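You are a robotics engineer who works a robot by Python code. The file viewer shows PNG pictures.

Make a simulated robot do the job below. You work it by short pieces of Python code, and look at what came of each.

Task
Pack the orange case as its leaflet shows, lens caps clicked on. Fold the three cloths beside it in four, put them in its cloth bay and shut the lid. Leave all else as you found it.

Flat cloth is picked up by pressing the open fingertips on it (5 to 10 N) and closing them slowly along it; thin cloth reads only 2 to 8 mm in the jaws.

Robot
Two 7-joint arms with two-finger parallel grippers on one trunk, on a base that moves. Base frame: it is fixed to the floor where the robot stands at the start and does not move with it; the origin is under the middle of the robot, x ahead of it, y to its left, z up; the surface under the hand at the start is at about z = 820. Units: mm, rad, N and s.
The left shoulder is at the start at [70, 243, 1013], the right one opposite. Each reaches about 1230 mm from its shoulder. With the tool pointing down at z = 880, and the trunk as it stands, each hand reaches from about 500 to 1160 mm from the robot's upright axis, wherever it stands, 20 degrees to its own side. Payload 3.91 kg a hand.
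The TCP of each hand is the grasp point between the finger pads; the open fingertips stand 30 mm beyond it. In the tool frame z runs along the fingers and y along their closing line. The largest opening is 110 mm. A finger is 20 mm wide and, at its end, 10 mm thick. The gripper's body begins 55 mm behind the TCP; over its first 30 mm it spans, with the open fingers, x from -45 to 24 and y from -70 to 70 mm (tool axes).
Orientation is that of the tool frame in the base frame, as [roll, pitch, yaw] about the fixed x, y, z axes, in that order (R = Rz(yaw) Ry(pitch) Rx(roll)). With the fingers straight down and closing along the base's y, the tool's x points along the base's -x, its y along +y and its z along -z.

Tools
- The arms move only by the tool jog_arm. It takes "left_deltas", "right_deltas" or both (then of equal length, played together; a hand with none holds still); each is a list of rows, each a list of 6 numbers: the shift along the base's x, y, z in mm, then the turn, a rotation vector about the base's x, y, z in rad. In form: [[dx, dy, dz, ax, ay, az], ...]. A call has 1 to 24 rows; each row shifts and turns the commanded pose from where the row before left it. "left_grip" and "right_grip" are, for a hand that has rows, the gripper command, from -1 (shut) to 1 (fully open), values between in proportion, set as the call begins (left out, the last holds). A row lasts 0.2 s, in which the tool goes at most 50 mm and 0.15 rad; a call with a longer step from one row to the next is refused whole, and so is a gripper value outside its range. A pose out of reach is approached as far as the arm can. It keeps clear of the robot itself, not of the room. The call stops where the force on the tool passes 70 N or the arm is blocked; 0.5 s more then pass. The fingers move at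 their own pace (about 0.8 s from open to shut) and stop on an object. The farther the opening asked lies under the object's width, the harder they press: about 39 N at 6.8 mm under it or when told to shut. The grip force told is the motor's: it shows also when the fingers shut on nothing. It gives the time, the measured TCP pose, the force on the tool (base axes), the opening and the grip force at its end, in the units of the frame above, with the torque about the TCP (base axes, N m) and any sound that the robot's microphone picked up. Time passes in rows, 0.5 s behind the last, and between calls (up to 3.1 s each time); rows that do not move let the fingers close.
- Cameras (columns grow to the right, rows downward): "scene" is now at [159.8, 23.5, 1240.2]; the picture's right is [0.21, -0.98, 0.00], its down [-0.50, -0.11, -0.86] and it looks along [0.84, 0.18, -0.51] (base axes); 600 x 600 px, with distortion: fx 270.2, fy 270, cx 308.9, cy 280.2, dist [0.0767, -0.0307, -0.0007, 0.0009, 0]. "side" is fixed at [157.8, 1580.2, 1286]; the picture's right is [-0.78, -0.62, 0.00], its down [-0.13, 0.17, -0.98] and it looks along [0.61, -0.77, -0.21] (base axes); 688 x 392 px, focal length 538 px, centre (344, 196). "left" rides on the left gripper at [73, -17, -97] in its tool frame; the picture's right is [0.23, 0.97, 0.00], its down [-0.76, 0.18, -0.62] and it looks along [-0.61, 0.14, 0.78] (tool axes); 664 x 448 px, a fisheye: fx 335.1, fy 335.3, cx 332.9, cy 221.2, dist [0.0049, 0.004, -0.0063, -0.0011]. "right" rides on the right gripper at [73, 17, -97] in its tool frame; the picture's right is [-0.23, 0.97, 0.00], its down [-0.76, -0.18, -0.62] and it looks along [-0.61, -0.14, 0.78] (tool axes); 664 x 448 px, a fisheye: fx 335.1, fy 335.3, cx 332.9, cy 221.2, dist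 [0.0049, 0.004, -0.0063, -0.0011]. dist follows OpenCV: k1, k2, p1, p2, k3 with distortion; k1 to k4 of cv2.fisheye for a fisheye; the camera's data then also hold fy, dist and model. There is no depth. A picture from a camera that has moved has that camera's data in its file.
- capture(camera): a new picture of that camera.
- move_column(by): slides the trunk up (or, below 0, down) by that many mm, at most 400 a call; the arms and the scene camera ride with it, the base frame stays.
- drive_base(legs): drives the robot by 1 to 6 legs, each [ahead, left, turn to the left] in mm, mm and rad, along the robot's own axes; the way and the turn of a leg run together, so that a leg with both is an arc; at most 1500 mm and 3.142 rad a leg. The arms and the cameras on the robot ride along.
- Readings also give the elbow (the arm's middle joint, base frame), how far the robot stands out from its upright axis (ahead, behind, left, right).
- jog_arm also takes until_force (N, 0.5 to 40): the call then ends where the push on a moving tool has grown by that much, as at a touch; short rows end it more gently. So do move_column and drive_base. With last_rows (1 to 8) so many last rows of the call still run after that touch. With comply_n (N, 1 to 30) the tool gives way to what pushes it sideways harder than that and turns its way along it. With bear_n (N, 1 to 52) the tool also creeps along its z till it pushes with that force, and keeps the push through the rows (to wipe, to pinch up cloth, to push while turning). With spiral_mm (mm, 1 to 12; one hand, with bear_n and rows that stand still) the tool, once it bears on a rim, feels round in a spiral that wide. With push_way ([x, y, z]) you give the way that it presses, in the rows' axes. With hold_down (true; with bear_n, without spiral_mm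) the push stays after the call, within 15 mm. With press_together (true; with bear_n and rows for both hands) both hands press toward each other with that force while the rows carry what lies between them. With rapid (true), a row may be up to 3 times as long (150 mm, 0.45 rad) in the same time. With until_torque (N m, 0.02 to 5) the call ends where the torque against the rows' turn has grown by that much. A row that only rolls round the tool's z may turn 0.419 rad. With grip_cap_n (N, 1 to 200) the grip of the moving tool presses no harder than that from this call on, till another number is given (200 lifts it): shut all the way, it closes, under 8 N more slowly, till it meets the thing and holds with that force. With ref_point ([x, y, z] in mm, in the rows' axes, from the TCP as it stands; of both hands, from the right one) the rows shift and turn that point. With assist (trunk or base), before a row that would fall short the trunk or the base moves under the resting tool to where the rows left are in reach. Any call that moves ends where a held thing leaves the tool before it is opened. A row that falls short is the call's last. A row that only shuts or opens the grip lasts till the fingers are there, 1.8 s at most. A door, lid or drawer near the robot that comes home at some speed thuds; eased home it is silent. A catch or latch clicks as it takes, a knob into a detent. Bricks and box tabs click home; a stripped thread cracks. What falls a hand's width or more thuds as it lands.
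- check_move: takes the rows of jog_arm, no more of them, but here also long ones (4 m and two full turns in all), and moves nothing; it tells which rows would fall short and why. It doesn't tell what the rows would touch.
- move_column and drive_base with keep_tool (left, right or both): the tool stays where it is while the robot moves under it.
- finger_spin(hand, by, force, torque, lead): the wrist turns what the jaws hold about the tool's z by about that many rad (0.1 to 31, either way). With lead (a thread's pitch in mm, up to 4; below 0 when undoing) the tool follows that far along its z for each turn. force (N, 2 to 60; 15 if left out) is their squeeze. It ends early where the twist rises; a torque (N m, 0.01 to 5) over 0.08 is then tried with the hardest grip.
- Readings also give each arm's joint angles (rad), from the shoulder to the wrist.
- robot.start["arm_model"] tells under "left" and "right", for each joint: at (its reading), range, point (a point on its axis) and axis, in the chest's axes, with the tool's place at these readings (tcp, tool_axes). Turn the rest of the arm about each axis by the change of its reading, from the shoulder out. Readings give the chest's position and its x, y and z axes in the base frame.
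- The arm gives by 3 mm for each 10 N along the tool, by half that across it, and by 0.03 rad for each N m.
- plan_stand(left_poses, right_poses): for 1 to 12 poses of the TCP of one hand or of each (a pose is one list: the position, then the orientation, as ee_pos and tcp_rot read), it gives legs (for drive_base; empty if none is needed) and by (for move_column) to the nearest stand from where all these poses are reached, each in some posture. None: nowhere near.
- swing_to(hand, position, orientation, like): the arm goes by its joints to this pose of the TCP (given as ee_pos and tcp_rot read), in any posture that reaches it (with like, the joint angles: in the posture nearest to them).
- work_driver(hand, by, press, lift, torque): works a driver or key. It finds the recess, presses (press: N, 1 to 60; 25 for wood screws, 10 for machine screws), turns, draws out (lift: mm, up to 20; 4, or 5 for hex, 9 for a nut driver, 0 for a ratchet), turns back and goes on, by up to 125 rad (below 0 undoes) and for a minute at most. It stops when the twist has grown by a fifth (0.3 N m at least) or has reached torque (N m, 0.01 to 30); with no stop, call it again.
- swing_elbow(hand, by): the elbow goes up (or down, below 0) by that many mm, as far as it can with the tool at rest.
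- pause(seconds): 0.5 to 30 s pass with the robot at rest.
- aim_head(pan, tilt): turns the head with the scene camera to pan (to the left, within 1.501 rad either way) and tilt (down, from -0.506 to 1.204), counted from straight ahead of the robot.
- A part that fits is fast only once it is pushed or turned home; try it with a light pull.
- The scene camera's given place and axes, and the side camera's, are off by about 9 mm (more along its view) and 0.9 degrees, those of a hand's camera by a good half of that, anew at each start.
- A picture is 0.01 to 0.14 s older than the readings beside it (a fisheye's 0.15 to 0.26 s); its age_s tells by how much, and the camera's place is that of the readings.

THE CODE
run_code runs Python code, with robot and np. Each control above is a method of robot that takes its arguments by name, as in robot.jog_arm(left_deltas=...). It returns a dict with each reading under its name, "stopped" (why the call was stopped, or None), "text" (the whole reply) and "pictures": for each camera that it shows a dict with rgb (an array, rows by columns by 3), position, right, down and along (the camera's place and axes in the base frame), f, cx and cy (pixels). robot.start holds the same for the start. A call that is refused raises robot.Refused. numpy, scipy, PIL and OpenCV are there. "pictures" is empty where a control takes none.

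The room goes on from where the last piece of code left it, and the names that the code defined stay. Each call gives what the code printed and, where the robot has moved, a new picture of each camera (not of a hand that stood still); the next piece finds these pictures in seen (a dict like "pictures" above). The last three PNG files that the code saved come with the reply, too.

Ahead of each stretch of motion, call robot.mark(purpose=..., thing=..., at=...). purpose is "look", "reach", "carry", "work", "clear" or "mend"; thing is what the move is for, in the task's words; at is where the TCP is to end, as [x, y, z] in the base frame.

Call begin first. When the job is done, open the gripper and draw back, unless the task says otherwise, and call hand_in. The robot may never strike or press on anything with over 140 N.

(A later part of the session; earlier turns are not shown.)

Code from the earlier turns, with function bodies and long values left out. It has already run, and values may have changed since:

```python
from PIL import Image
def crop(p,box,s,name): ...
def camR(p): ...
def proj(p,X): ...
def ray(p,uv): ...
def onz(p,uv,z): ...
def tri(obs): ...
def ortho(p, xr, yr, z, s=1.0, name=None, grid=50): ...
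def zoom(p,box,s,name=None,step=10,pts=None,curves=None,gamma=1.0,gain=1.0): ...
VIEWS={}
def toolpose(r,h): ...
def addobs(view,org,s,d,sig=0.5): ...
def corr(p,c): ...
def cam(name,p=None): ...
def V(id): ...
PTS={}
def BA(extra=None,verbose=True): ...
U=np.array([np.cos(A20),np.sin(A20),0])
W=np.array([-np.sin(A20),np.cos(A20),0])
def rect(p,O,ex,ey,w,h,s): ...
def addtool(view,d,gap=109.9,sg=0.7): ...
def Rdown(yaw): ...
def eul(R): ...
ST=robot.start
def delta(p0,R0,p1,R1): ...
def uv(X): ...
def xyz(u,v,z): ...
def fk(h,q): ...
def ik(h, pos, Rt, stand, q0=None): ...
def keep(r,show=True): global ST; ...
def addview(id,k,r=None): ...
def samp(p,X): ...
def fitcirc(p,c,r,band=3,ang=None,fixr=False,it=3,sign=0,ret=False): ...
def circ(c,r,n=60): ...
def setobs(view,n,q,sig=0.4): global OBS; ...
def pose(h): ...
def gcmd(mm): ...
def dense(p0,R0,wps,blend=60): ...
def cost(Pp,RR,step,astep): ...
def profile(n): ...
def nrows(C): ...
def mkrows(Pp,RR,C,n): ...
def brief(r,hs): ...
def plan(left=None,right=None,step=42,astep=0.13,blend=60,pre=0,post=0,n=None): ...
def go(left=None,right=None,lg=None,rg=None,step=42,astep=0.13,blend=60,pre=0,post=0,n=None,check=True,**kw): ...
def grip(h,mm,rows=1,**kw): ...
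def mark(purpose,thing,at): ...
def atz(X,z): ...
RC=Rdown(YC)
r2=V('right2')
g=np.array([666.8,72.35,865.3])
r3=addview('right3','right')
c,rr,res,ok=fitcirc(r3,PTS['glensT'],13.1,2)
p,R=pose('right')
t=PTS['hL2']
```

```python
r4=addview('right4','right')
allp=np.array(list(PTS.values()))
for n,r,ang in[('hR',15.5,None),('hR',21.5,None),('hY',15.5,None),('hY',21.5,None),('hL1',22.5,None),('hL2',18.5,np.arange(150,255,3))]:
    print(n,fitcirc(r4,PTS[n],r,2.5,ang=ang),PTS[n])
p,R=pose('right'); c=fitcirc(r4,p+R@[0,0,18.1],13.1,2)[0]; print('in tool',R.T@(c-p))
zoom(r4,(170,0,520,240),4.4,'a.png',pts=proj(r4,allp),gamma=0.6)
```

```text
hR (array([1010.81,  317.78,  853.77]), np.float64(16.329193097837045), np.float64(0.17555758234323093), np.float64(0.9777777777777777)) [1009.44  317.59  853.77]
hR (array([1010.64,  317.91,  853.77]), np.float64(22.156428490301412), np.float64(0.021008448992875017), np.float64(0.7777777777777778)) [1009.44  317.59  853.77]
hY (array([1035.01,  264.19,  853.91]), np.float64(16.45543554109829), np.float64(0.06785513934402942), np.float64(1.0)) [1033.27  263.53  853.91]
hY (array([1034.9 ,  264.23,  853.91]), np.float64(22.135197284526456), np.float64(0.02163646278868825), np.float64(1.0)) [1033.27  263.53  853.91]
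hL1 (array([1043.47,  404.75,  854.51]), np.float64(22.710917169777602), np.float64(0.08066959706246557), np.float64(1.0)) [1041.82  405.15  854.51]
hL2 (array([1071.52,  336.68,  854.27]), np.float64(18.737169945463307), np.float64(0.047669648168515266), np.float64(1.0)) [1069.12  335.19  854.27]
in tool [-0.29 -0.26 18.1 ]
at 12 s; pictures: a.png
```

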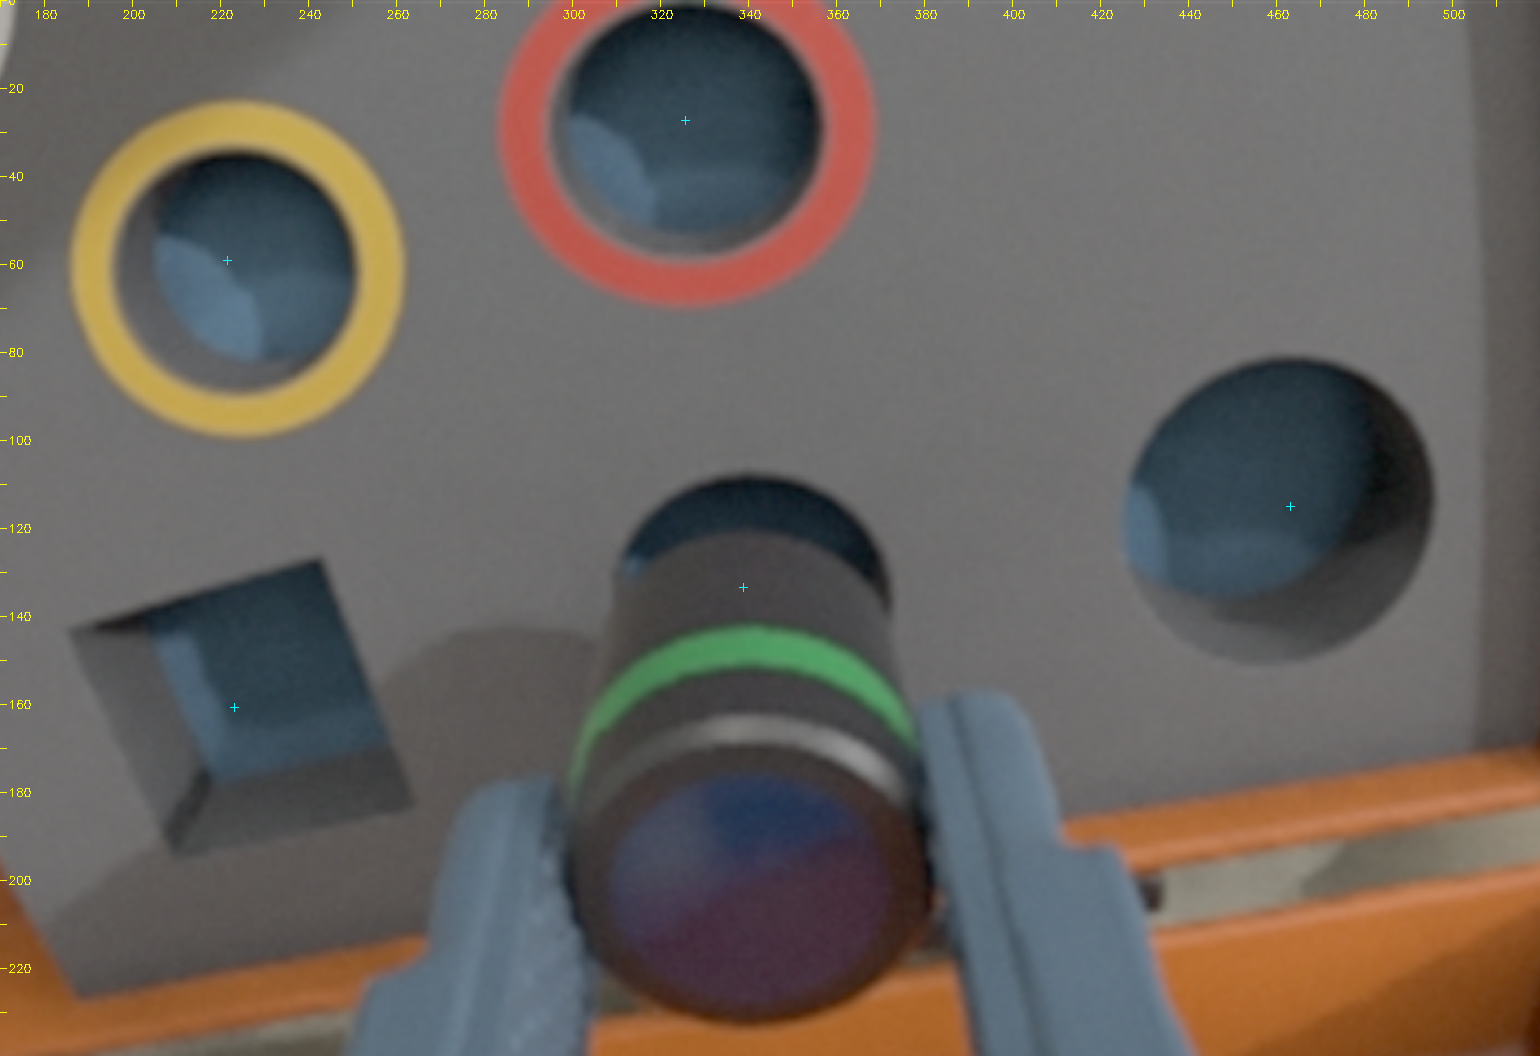

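```python
for n,r,ang in[('hR',22,np.arange(-90,130,3)),('hY',22,None),('hL1',22.6,None),('hL2',18.7,np.arange(145,260,3))]:
    c=fitcirc(V('right4'),PTS[n],r,2.5,ang=ang)[0]; setobs('right4',n,proj(V('right4'),c),0.5)
sq=np.array([(69,629),(323,556),(416,805),(174,860)])/4.4+[170,0]
setobs('right4','hS',proj(V('right4'),onz(V('right4'),sq,854).mean(0)),0.5)
r3=V('right3')
for n,r in[('glensT',13.1),('greyT',10.4)]:
    c=fitcirc(r3,PTS[n],r,2)[0]; setobs('right3',n,proj(r3,c),0.6)
BA()
r4=V('right4')
for n in 'hR hY hW hL1 hL2 hS glensT'.split(): print(n,PTS[n])
S4=onz(r4,sq,PTS['hS'][2]); print(S4,[np.linalg.norm(S4[i]-S4[i-1]).round(1) for i in range(4)],[np.degrees(np.arctan2(*(S4[i]-S4[i-1])[1::-1])).round(1) for i in range(4)])
# depths
def depth_to(p,q,Xtop):
    zs=np.arange(810,856,.25); d=[np.linalg.norm(proj(p,atz(Xtop,z))-q) for z in zs]; return zs[np.argmin(d)],min(d)
print('sq floor',depth_to(r4,np.array([219,783])/4.4+[170,0],S4[3]))
c=fitcirc(r4,PTS['hL1'],22.6,2)
for z in(822,824,826,828,830,832): print(z,fitcirc(r4,atz(c[0],z),c[1],3,ang=np.arange(20,110,3),fixr=True)[0]-c[0])
print(fitcirc(r4,PTS['hL2'],18.7,2.5,ang=np.arange(145,260,3)))
p,R=pose('right'); c=fitcirc(r4,p+R@[0,0,18.1],13.1,2)[0]; print('in tool',R.T@(c-p))
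print('bottom',R.T@(fitcirc(r4,p+R@[0,0,65.4],17.5,2,ang=np.arange(150,255,3),fixr=True)[0]-p))
```

```text
scene [-4.8  2.6 -4.6] [-0.51 -0.19  0.4 ]
right [-1.8 -5.9  0.1] [-0.04 -0.27 -0.29]
left [ 2.4  3.8 -0.3] [-0.82  0.53  0.34]
side [-7.2 -1.6 -2.3] [ 0.31  0.11 -0.26]
rms 0.3581214474716375
  res right0 tabNR [-3.4 -0.6]
  res right2 tool [-1.7  1. ]
hR [1010.83  317.91  853.22]
hY [1035.18  263.96  853.03]
hW [1001.49  209.67  853.07]
hL1 [1043.86  405.22  853.59]
hL2 [1071.82  336.56  853.7 ]
hS [1101.18  266.45  852.36]
glensT [667.64  72.28 864.44]
[[1089.65  239.7   852.36]
 [1074.03  278.06  852.36]
 [1112.5   293.48  852.36]
 [1128.7   254.77  852.36]] [np.float64(41.9), np.float64(41.4), np.float64(41.4), np.float64(42.0)] [np.float64(-158.9), np.float64(112.2), np.float64(21.8), np.float64(-67.3)]
sq floor (np.float64(828.5), np.float64(0.9175931412325442))
822 [ -1.36   0.61 -31.59]
824 [ -3.27   1.91 -29.59]
826 [  1.55   1.88 -27.59]
828 [  1.     0.75 -25.59]
830 [  0.3   -0.28 -23.59]
832 [ -0.34  -1.3  -21.59]
(array([1071.99,  336.73,  853.7 ]), np.float64(18.850396854023657), np.float64(0.024495633951715945), np.float64(1.0))
in tool [-0.28 -0.27 18.1 ]
bottom [-0.15 -0.18 65.4 ]
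at 12 s; pictures: none, as the robot has not moved
```

```python
t=np.array([1071.45,336.7,0])
go(right=[(atz(t,928),RC),atz(t,889)],step=8,blend=4,until_force=5)
```

```text
right uv [1122.   -50.   899.4] xyz [1071.4  336.8  899.4] rot [-0.09  0.   22.67] gap 35.0 gF 22.6 F [0.2, 0.1, -0.9] T [-0.02, 0.03, -0.01] elbow [ 714. -358. 1083.] q [1.712, 0.316, -1.665, 1.052, -1.436, 1.585, -2.461]
t 15.1 stopped: stopped in row 8 (right hand): the force on the tool changed by as much as was asked; the commanded pose now lies on the row's line, as far along as the tool got | ["right joints allow a turn about the tool's z of: [5.585, -0.524]", "stopped in row 8 (right hand): the force on the tool changed by as much as was asked; the commanded pose now lies on the row's line, as far along as the tool got"]
at 15 s; pictures: scene, right, side
```

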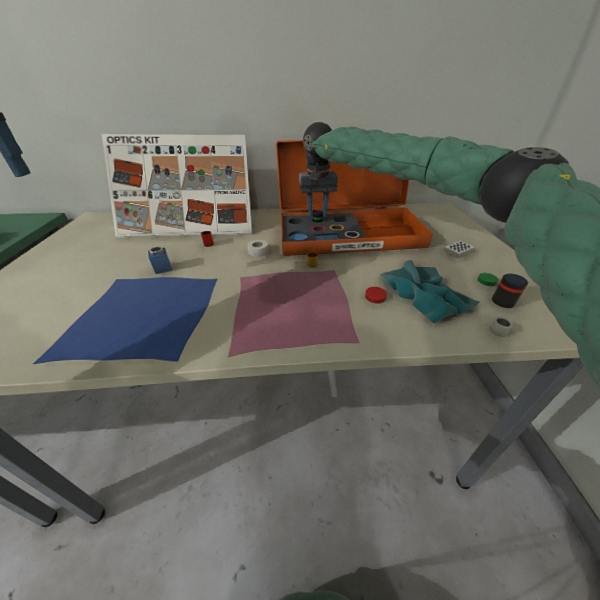

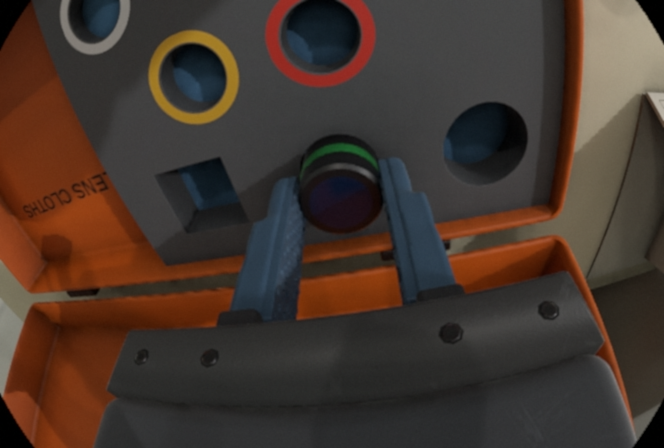

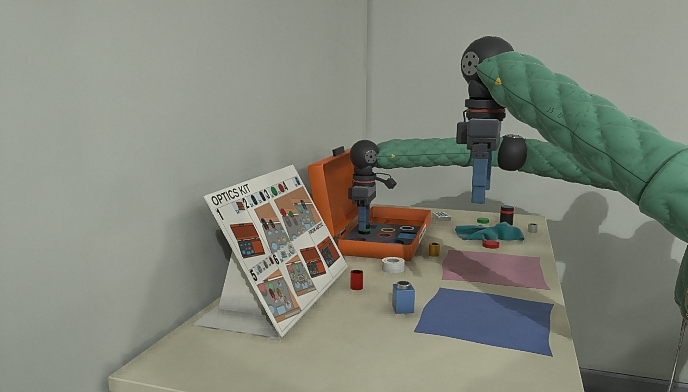

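```python
r5=addview('right5','right')
r1=V('right1')
c=fitcirc(r1,PTS['hL2'],18.7,2,fixr=True)[0]
ims=[]
for z in(828,833):
    ims.append(zoom(r1,(425,205,460,240),18,gamma=0.5,curves=[proj(r1,circ(c,18.7)),proj(r1,circ(atz(c,z),18.7))],step=0))
ims.append(zoom(r1,(425,205,460,240),18,gamma=0.5,step=0))
Image.fromarray(np.hstack(ims)).save('a.png')
p,R=pose('right'); c=fitcirc(r5,p+R@[0,0,18.1],13.1,2)[0]; print('in tool',R.T@(c-p))
for n,r,ang in[('hR',22,np.arange(-90,130,3)),('hY',22,None),('hL1',22.6,None)]:
    c=fitcirc(r5,PTS[n],r,2.5,ang=ang); print(n,c,PTS[n]); setobs('right5',n,proj(r5,c[0]),0.5)
zoom(r5,(270,110,420,250),7,'b.png',gamma=0.5)
```

```text
in tool [-0.22 -0.24 18.1 ]
hR (array([1010.81,  317.51,  853.22]), np.float64(22.20495553264597), np.float64(0.0218557296710582), np.float64(1.0)) [1010.83  317.91  853.22]
hY (array([1035.24,  263.5 ,  853.03]), np.float64(22.239305473156133), np.float64(0.03360579010028353), np.float64(1.0)) [1035.18  263.96  853.03]
hL1 (array([1043.76,  404.7 ,  853.59]), np.float64(22.828440534179457), np.float64(0.07112886973844113), np.float64(1.0)) [1043.86  405.22  853.59]
at 15 s; pictures: a.png, b.png
```

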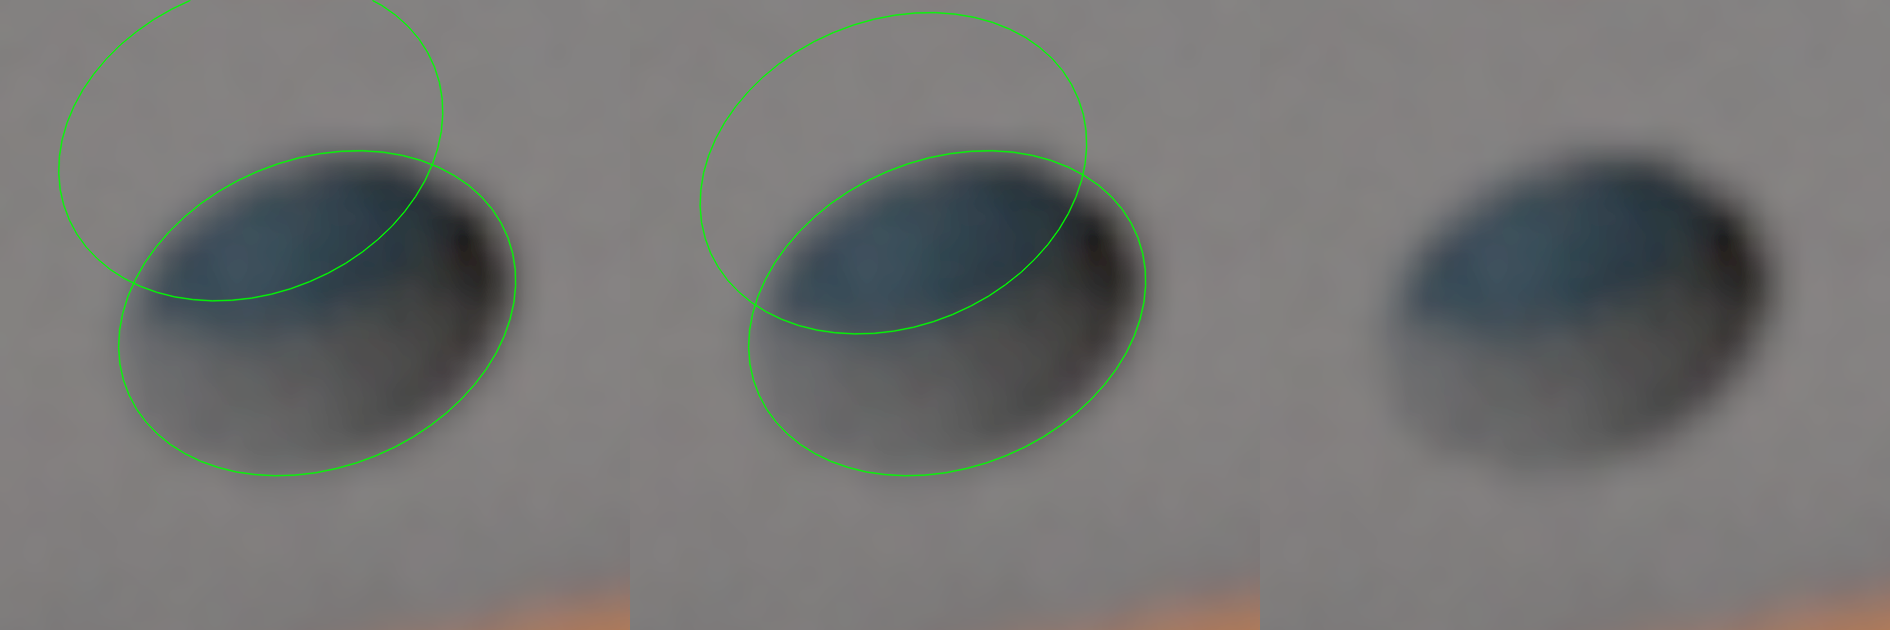

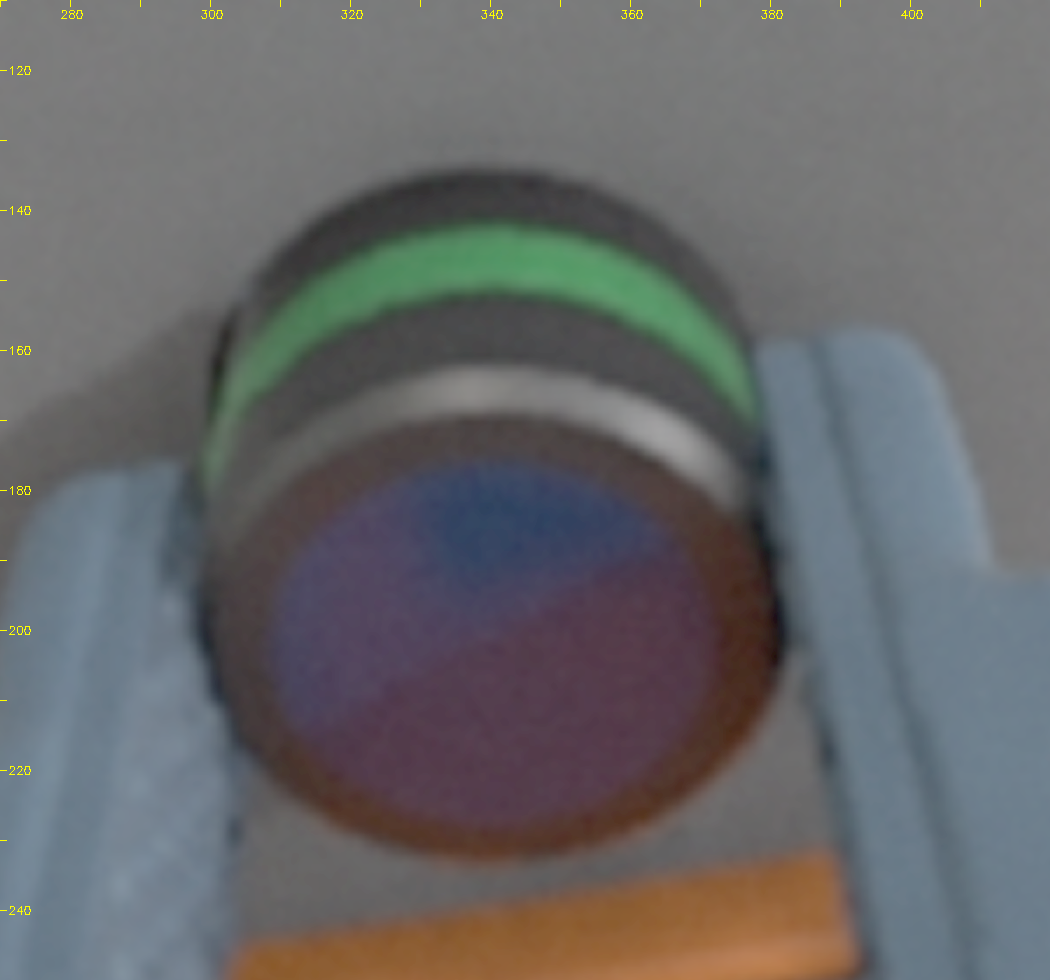

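```python
s1=V('scene1')
print([uv(onz(s1,q,0)).round() for q in[(470,372),(520,438),(598,535)]],[uv(onz(V('right2'),q,0)).round() for q in[(108,20),(130,75)]])
LENS_G=atz(pose('right')[0],880.5)
p,R=pose('right'); g=PTS['rlensT']
mark('clear','small lens with the green band',atz(p,945))
go(right=[atz(p,945)],rg=66,pre=2,step=30)
r6=addview('right6','right')
mark('reach','large lens with the red band',atz(g,897))
p,R=pose('right')
go(right=[atz(p,975)-U*70,atz(g,975)+U*40+W*40,(atz(g,945),RC)])
```

```text
[array([1093., -844.,    0.]), array([ 778., -878.,    0.]), array([ 463., -935.,    0.])] [array([ 416., -880.,    0.]), array([ 633., -869.,    0.])]
right uv [1121.2  -50.1  946.3] xyz [1070.7  336.4  946.3] rot [-0.09  0.   22.67] gap 65.8 gF 0.0 F [0.2, 0.0, 0.2] T [0.0, 0.03, -0.01] elbow [ 711. -353. 1105.] q [1.752, 0.309, -1.646, 1.033, -1.419, 1.634, -2.47]
t 17.4 stopped: None | ["right joints allow a turn about the tool's z of: [5.585, -0.524]"]
right uv [ 727.4 -433.3  944.4] xyz [ 831.7 -158.4  944.4] rot [-0.09  0.   22.67] gap 65.8 gF 0.1 F [0.3, 0.0, -0.1] T [0.01, 0.05, -0.01] elbow [ 337. -743. 1053.] q [1.854, 1.358, -1.625, 2.105, -1.41, 1.728, -2.435]
t 21.6 stopped: None | ["right joints allow a turn about the tool's z of: [5.411, -0.524]"]
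at 22 s; pictures: scene, right, side
```

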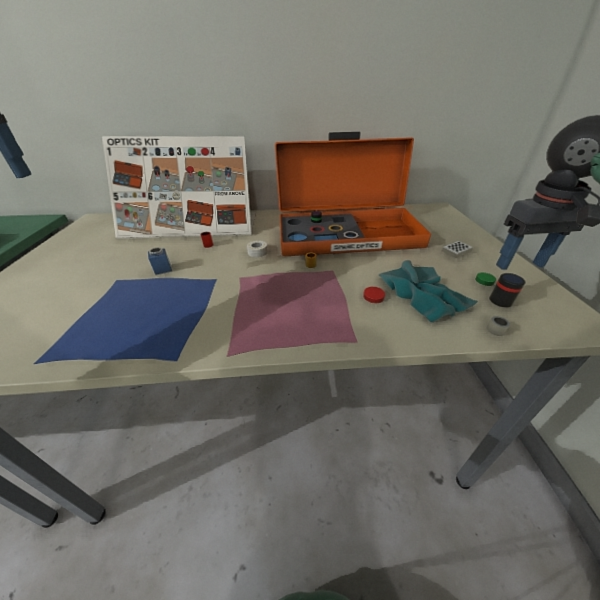

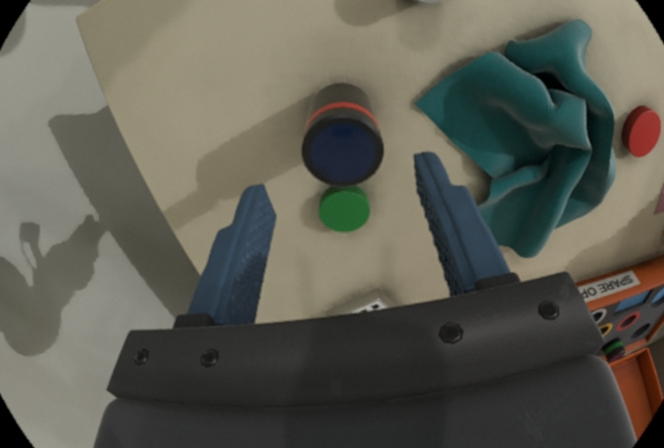

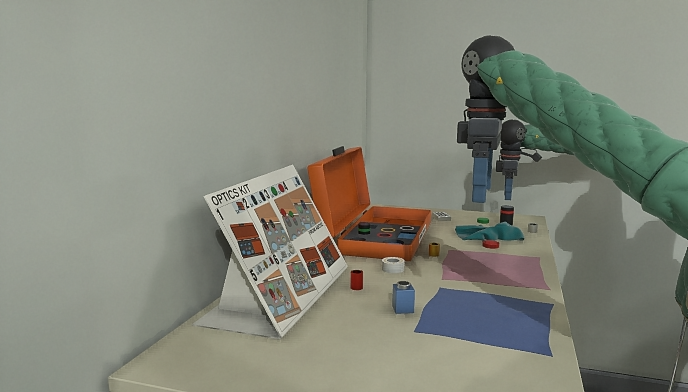

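```python
print(list(ST['pictures'].keys()), VIEWS['right6'][1]['position'])
del VIEWS['right6']
r7=addview('right7','right')
for n,r in[('rlensT',16.5),('gcapT',20)]:
    c=fitcirc(r7,PTS[n],r,2.5); print(n,c,PTS[n]); setobs('right7',n,proj(r7,c[0]),0.5)
BA(); r7=V('right7')
for n in'rlensT gcapT hL1 hL2'.split(): print(n,PTS[n])
g=fitcirc(r7,PTS['rlensT'],16.5,2.5)[0];print(g)
print('bottom',fitcirc(r7,atz(g,817.5),21.5,2.5,ang=np.arange(145,260,3),fixr=True))
zoom(r7,(280,70,410,245),6,'a.png',gamma=0.6,curves=[proj(r7,circ(g,16.5)),proj(r7,circ(atz(g,817.5),21.5)),proj(r7,circ(PTS['gcapT'],20))])
zoom(r7,(400,0,664,270),4.5,'b.png',gamma=0.7)
```

```text
[] [997.  323.5 997.3]
rlensT (array([ 832.71, -156.89,  879.71]), np.float64(17.13175971813816), np.float64(0.12278049764781862), np.float64(1.0)) [ 831.07 -158.78  879.71]
gcapT (array([ 910.06, -140.4 ,  826.56]), np.float64(20.310336338651915), np.float64(0.1866333069077406), np.float64(0.9222222222222223)) [ 908.56 -142.    826.56]
scene [-4.7  3.2 -4. ] [-0.44 -0.2   0.35]
right [-1.9 -6.2 -0. ] [-0.14 -0.22 -0.34]
left [ 2.5  3.7 -0.3] [-0.84  0.51  0.33]
side [-6.2 -0.5 -1.8] [ 0.38  0.08 -0.22]
rms 0.38286997009693235
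  res right0 tabNR [-3.2 -0.7]
  res right0 rlensT [1.4 0.5]
  res right7 rlensT [-0.6 -1.2]
  res right2 tool [-1.7  1.2]
rlensT [ 831.47 -157.46  880.91]
gcapT [ 908.74 -140.94  827.81]
hL1 [1043.72  404.97  853.64]
hL2 [1071.58  336.58  854.34]
[ 832.13 -156.99  880.91]
bottom (array([ 832.15, -156.89,  817.5 ]), 21.5, np.float64(0.0810513226499161), np.float64(0.8974358974358975))
at 22 s; pictures: a.png, b.png
```

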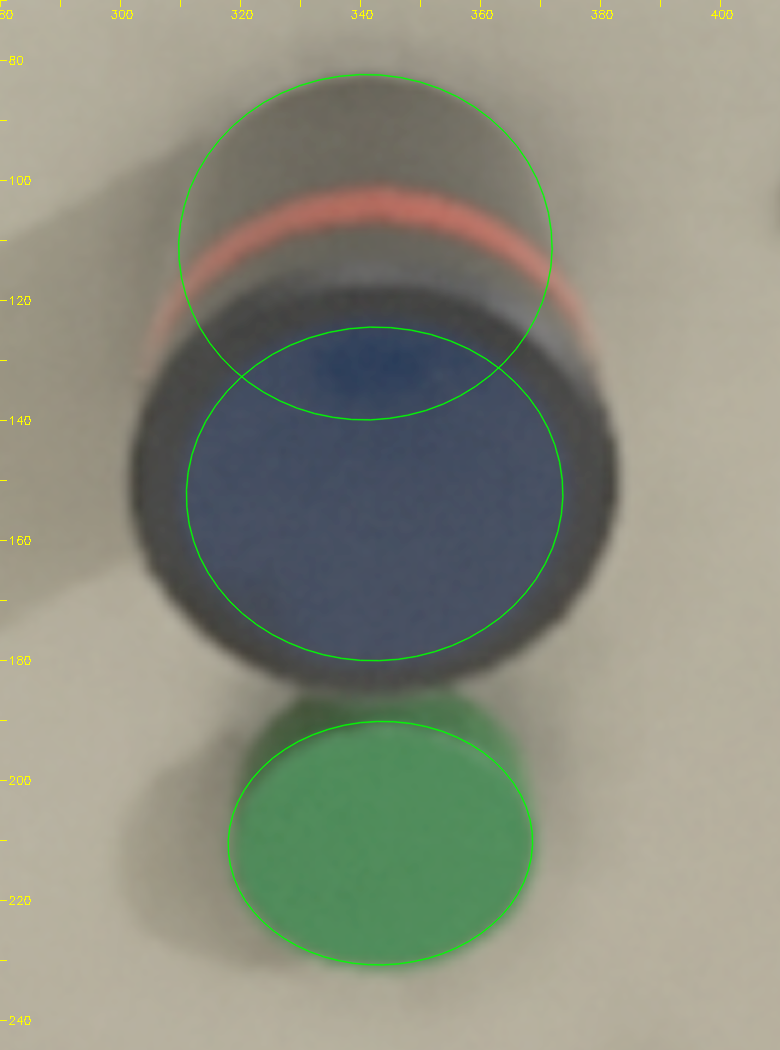

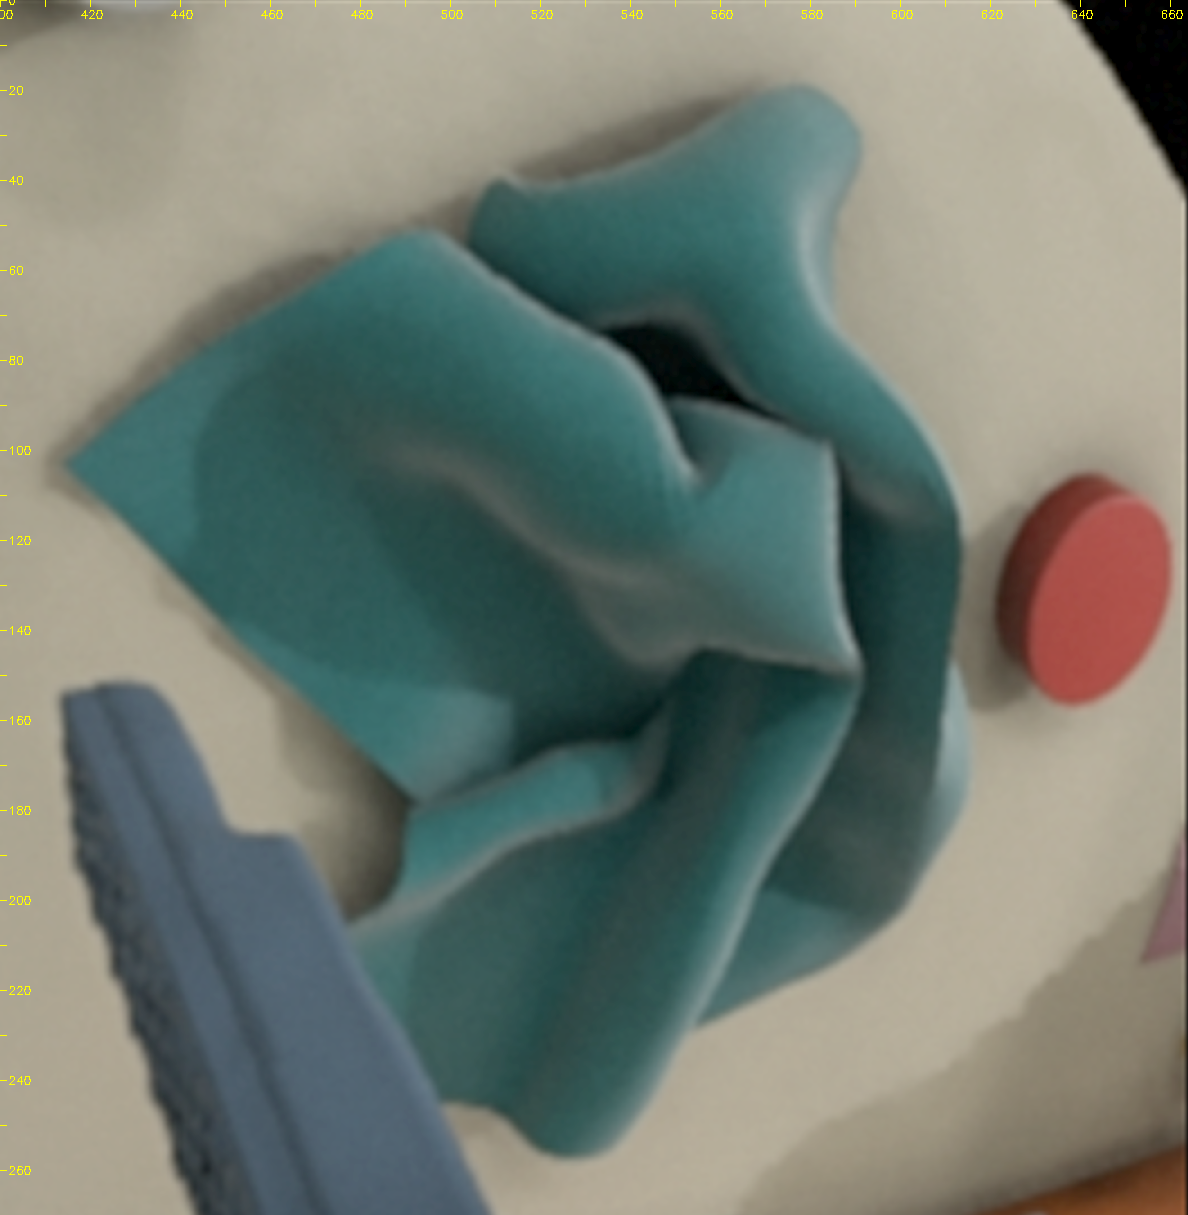

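```python
g=np.array([832.15,-156.95,880.5])
go(right=[(atz(g,895),RC)],step=25)
r=grip('right',0)
assert 41<r['right_finger_gap']<45
p,R=pose('right'); ZGR=p[2]
t=PTS['hL1']
mark('carry','large lens with the red band',atz(t,906))
go(right=[atz(p,985),atz(t,985)-U*40-W*10,(atz(t,953),RC)])
```

```text
right uv [ 727.7 -431.9  894.7] xyz [ 831.5 -157.   894.7] rot [ 0.38  0.11 22.72] gap 65.8 gF 0.0 F [0.1, 0.2, 0.5] T [-0.02, 0.01, -0.01] elbow [ 332. -746. 1041.] q [1.78, 1.372, -1.644, 2.124, -1.464, 1.653, -2.436]
t 22.5 stopped: None | ["right joints allow a turn about the tool's z of: [5.411, -0.524]"]
right uv [ 727.9 -432.4  895.2] xyz [ 831.9 -157.4  895.2] rot [ 0.32 -0.23 22.72] gap 43.0 gF 21.7 F [-0.2, -0.7, 0.3] T [-0.02, -0.01, -0.01] elbow [ 332. -746. 1040.] q [1.78, 1.372, -1.642, 2.124, -1.468, 1.651, -2.438]
t 23.6 stopped: None | ["right joints allow a turn about the tool's z of: [5.411, -0.524]"]
right uv [1119.1   24.8  951.9] xyz [1043.1  406.1  951.9] rot [-0.32 -0.11 22.72] gap 43.0 gF 21.8 F [0.1, 0.0, -1.7] T [0.01, 0.01, -0.02] elbow [ 721. -296. 1110.] q [1.756, 0.201, -1.644, 0.967, -1.41, 1.635, -2.428]
t 27.9 stopped: None | ["right joints allow a turn about the tool's z of: [5.585, -0.524]"]
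at 28 s; pictures: scene, right, side
```

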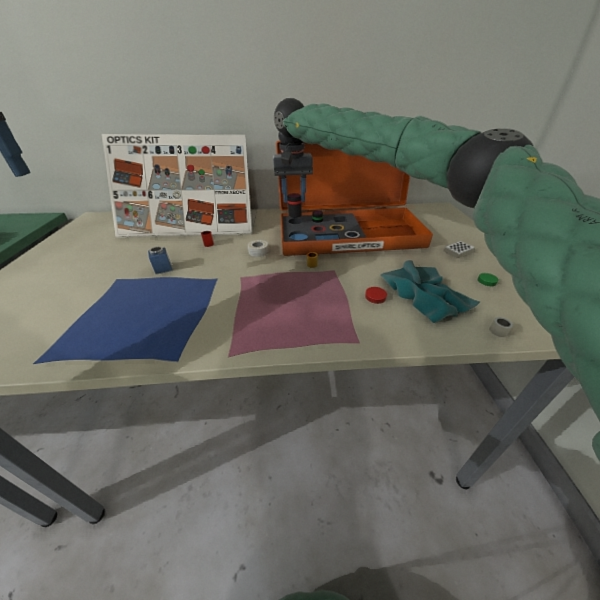

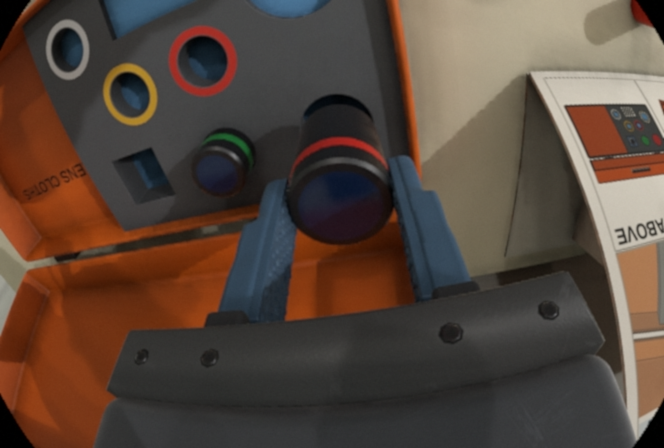

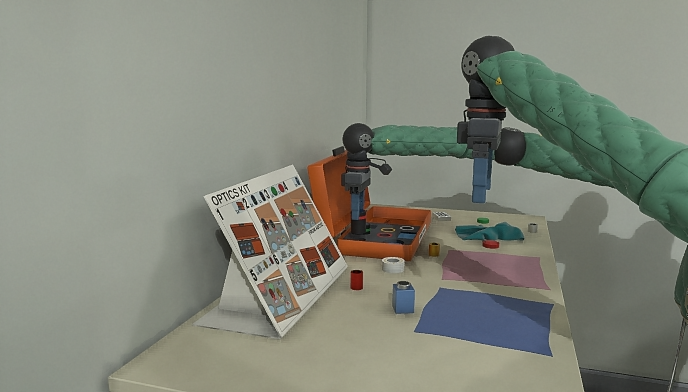

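```python
r8=addview('right8','right')
ZF=853.3
for n,r,ang in[('hR',22,None),('hY',22,None),('hW',22,None),('hL1',22.7,np.arange(150,255,3))]:
    c=fitcirc(r8,atz(PTS[n],ZF),r,2.5,ang=ang); print(n,c,PTS[n]); setobs('right8',n,proj(r8,c[0]),0.5)
p,R=pose('right'); c=fitcirc(r8,p+R@[0,0,14.5],17,2); print('in tool',R.T@(c[0]-p),c[1:])
print('bottom',R.T@(fitcirc(r8,p+R@[0,0,77.5],21.5,2,ang=np.arange(150,255,3),fixr=True)[0]-p))
print('green lens',fitcirc(r8,LENS_G,13.1,2))
zoom(r8,(170,70,420,260),6,'a.png',gamma=0.6,curves=[proj(r8,circ(atz(PTS['hL1'],ZF),22.7))])
```

```text
hR (array([1011.95,  317.71,  853.3 ]), np.float64(22.056273885482238), np.float64(0.025685851825320682), np.float64(1.0)) [1010.7   317.67  854.03]
hY (array([1036.14,  264.35,  853.3 ]), np.float64(22.10981033346737), np.float64(0.04997342843052088), np.float64(1.0)) [1034.99  264.05  854.03]
hW (array([1002.37,  211.01,  853.3 ]), np.float64(22.111066443184434), np.float64(0.07237940708237645), np.float64(1.0)) [1001.54  209.92  853.66]
hL1 (array([1044.79,  404.56,  853.3 ]), np.float64(22.63862621851446), np.float64(0.03129320382277001), np.float64(1.0)) [1043.72  404.97  853.64]
in tool [ 0.34 -0.17 14.5 ] (np.float64(17.14929839677932), np.float64(0.0979832632762232), np.float64(0.9888888888888889))
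bottom [ 1.11 -0.2  77.5 ]
green lens (array([1072.54,  336.72,  880.5 ]), np.float64(13.062429767082453), np.float64(0.10777256818550462), np.float64(1.0))
at 28 s; pictures: a.png
```

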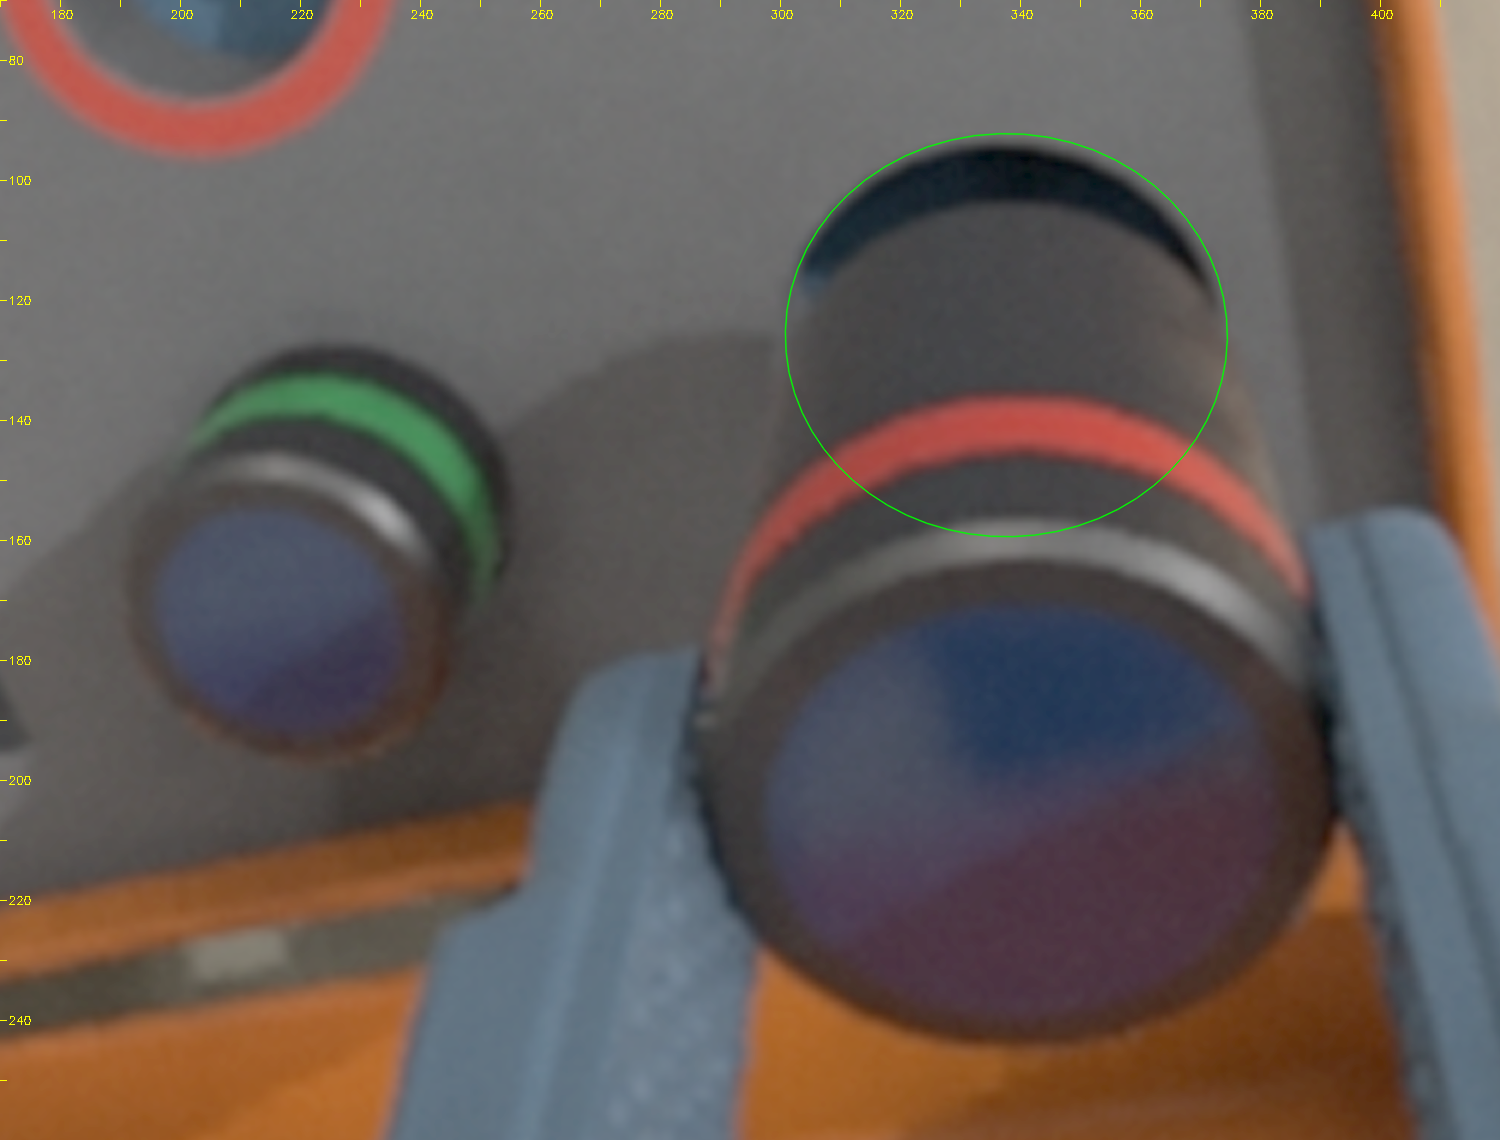

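```python
t=np.array([1045.3,405.3,0])
go(right=[(atz(t,940),RC),atz(t,901)],step=8,blend=4,until_force=5)
def snap(id,k):
    r=robot.capture(camera=k); 
    VIEWS[id]=(k,r['pictures'][k],toolpose(r,k) if k in('left','right') and k+'_ee_pos' in r else (toolpose(ST,k) if k in('left','right') else None)); return V(id)
```

```text
right uv [1121.3   23.4  907.3] xyz [1045.7  405.5  907.3] rot [ 0.09 -0.23 22.72] gap 43.0 gF 21.9 F [0.5, 0.1, -1.0] T [0.05, 0.0, 0.01] elbow [ 725. -301. 1086.] q [1.712, 0.209, -1.653, 0.983, -1.431, 1.59, -2.423]
t 30.7 stopped: stopped in row 9 (right hand): the force on the tool changed by as much as was asked; the commanded pose now lies on the row's line, as far along as the tool got | ["right joints allow a turn about the tool's z of: [5.411, -0.524]", "stopped in row 9 (right hand): the force on the tool changed by as much as was asked; the commanded pose now lies on the row's line, as far along as the tool got"]
at 31 s; pictures: scene, right, side
```

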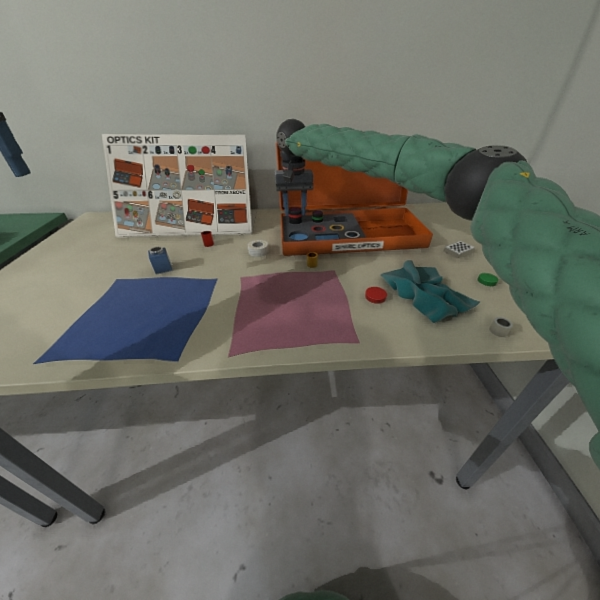

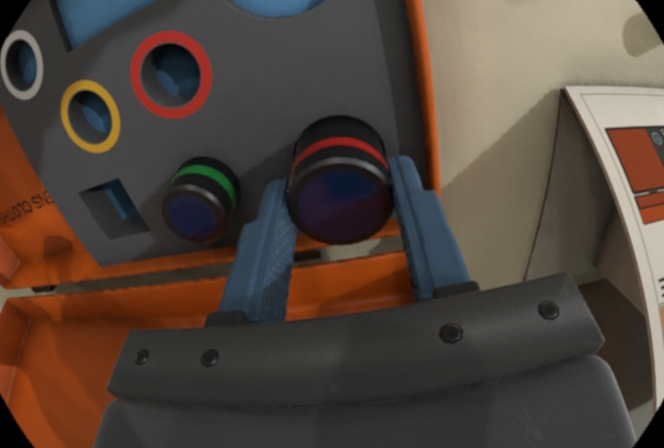

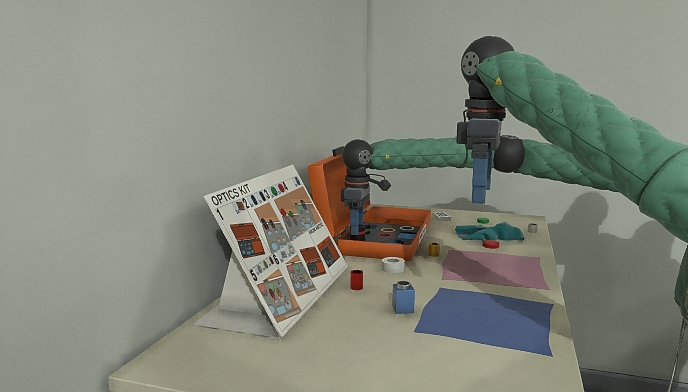

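```python
r9=addview('right9','right')
p,R=pose('right'); LENS_R=atz(p,892.5)
mark('clear','large lens with the red band',atz(p,955))
go(right=[atz(p,955)],rg=62,pre=2,step=30)
r10=snap('right10','right')
print(fitcirc(r10,LENS_R,17.1,2),fitcirc(r10,LENS_G,13.1,2))
g=PTS['gcapT']
mark('reach','green lens cap',atz(g,849))
p,R=pose('right')
go(right=[atz(p,965)-U*60-W*40,atz(g,955)+U*30+W*50,(atz(g,885),RC)])
```

```text
right uv [1120.9   22.9  955.2] xyz [1045.5  404.9  955.2] rot [ 0.09  0.4  22.72] gap 61.9 gF 0.2 F [0.1, 0.1, 0.1] T [-0.03, 0.03, 0.0] elbow [ 722. -294. 1109.] q [1.754, 0.197, -1.632, 0.951, -1.408, 1.648, -2.438]
t 32.8 stopped: None | ["right joints allow a turn about the tool's z of: [5.585, -0.524]"]
(array([1045.45,  404.15,  892.5 ]), np.float64(17.15867451372217), np.float64(0.1050543850130552), np.float64(1.0)) (array([1072.23,  335.65,  880.5 ]), np.float64(13.12047875842756), np.float64(0.10281248651006081), np.float64(1.0))
right uv [ 806.3 -443.3  885. ] xyz [ 909.3 -140.8  885. ] rot [ 0.09 -0.11 22.78] gap 61.9 gF 0.0 F [0.1, 0.1, 0.0] T [-0.02, 0.03, 0.01] elbow [ 387. -727. 1049.] q [1.765, 1.264, -1.672, 1.946, -1.491, 1.62, -2.512]
t 37.1 stopped: None | ["right joints allow a turn about the tool's z of: [5.411, -0.349]"]
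at 37 s; pictures: scene, right, side
```

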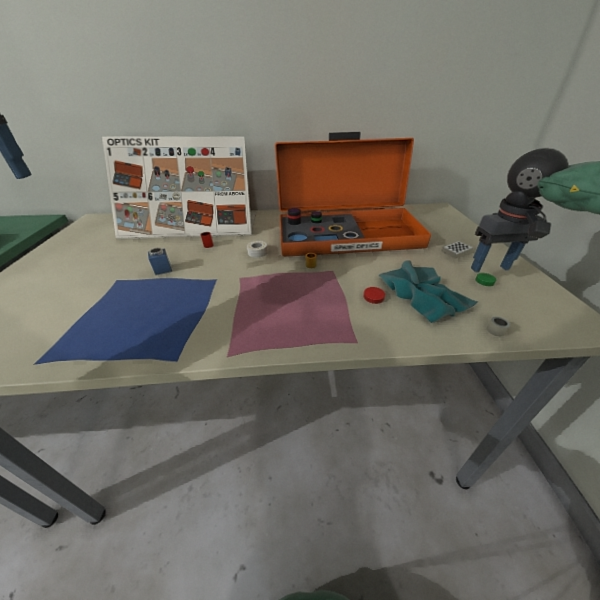

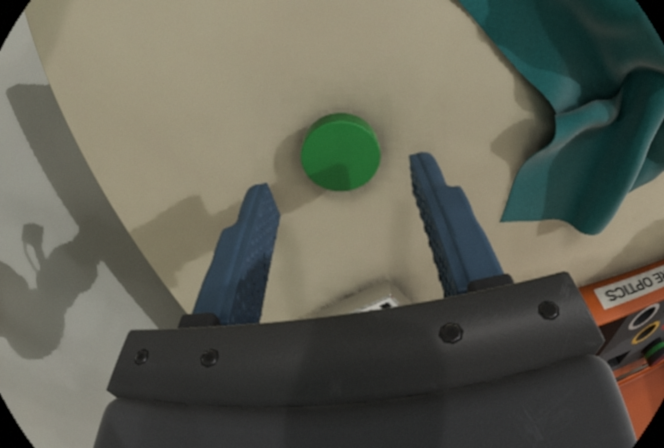

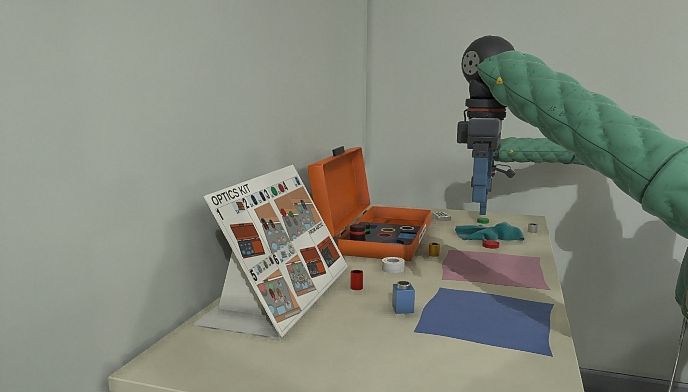

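```python
r11=addview('right11','right')
g=PTS['gcapT']
c=fitcirc(r11,g,20.2,2,ang=np.arange(-85,125,3)); print(c)
setobs('right11','gcapT',proj(r11,c[0]),0.6)
for z in(816,817,818,819): print(z,fitcirc(r11,atz(c[0],z),c[1],2,ang=np.arange(140,260,3),fixr=True))
zoom(r11,(280,95,400,205),9,'a.png',gamma=0.6,curves=[proj(r11,circ(c[0],c[1])),proj(r11,circ(atz(c[0],817.8),c[1]))])
zoom(r11,(430,0,664,260),4.5,'b.png',gamma=0.7)
GC=c[0]
```

```text
(array([ 909.14, -140.45,  827.81]), np.float64(20.19974498758617), np.float64(0.009515260906578504), np.float64(1.0))
816 (array([ 909.11, -140.34,  816.  ]), np.float64(20.19974498758617), np.float64(0.09338864978739636), np.float64(1.0))
817 (array([ 908.76, -140.41,  817.  ]), np.float64(20.19974498758617), np.float64(0.09013521380487788), np.float64(0.975))
818 (array([ 908.41, -140.48,  818.  ]), np.float64(20.19974498758617), np.float64(0.09463357427236652), np.float64(0.95))
819 (array([ 908.08, -140.56,  819.  ]), np.float64(20.19974498758617), np.float64(0.07796095510807532), np.float64(0.95))
at 37 s; pictures: a.png, b.png
```

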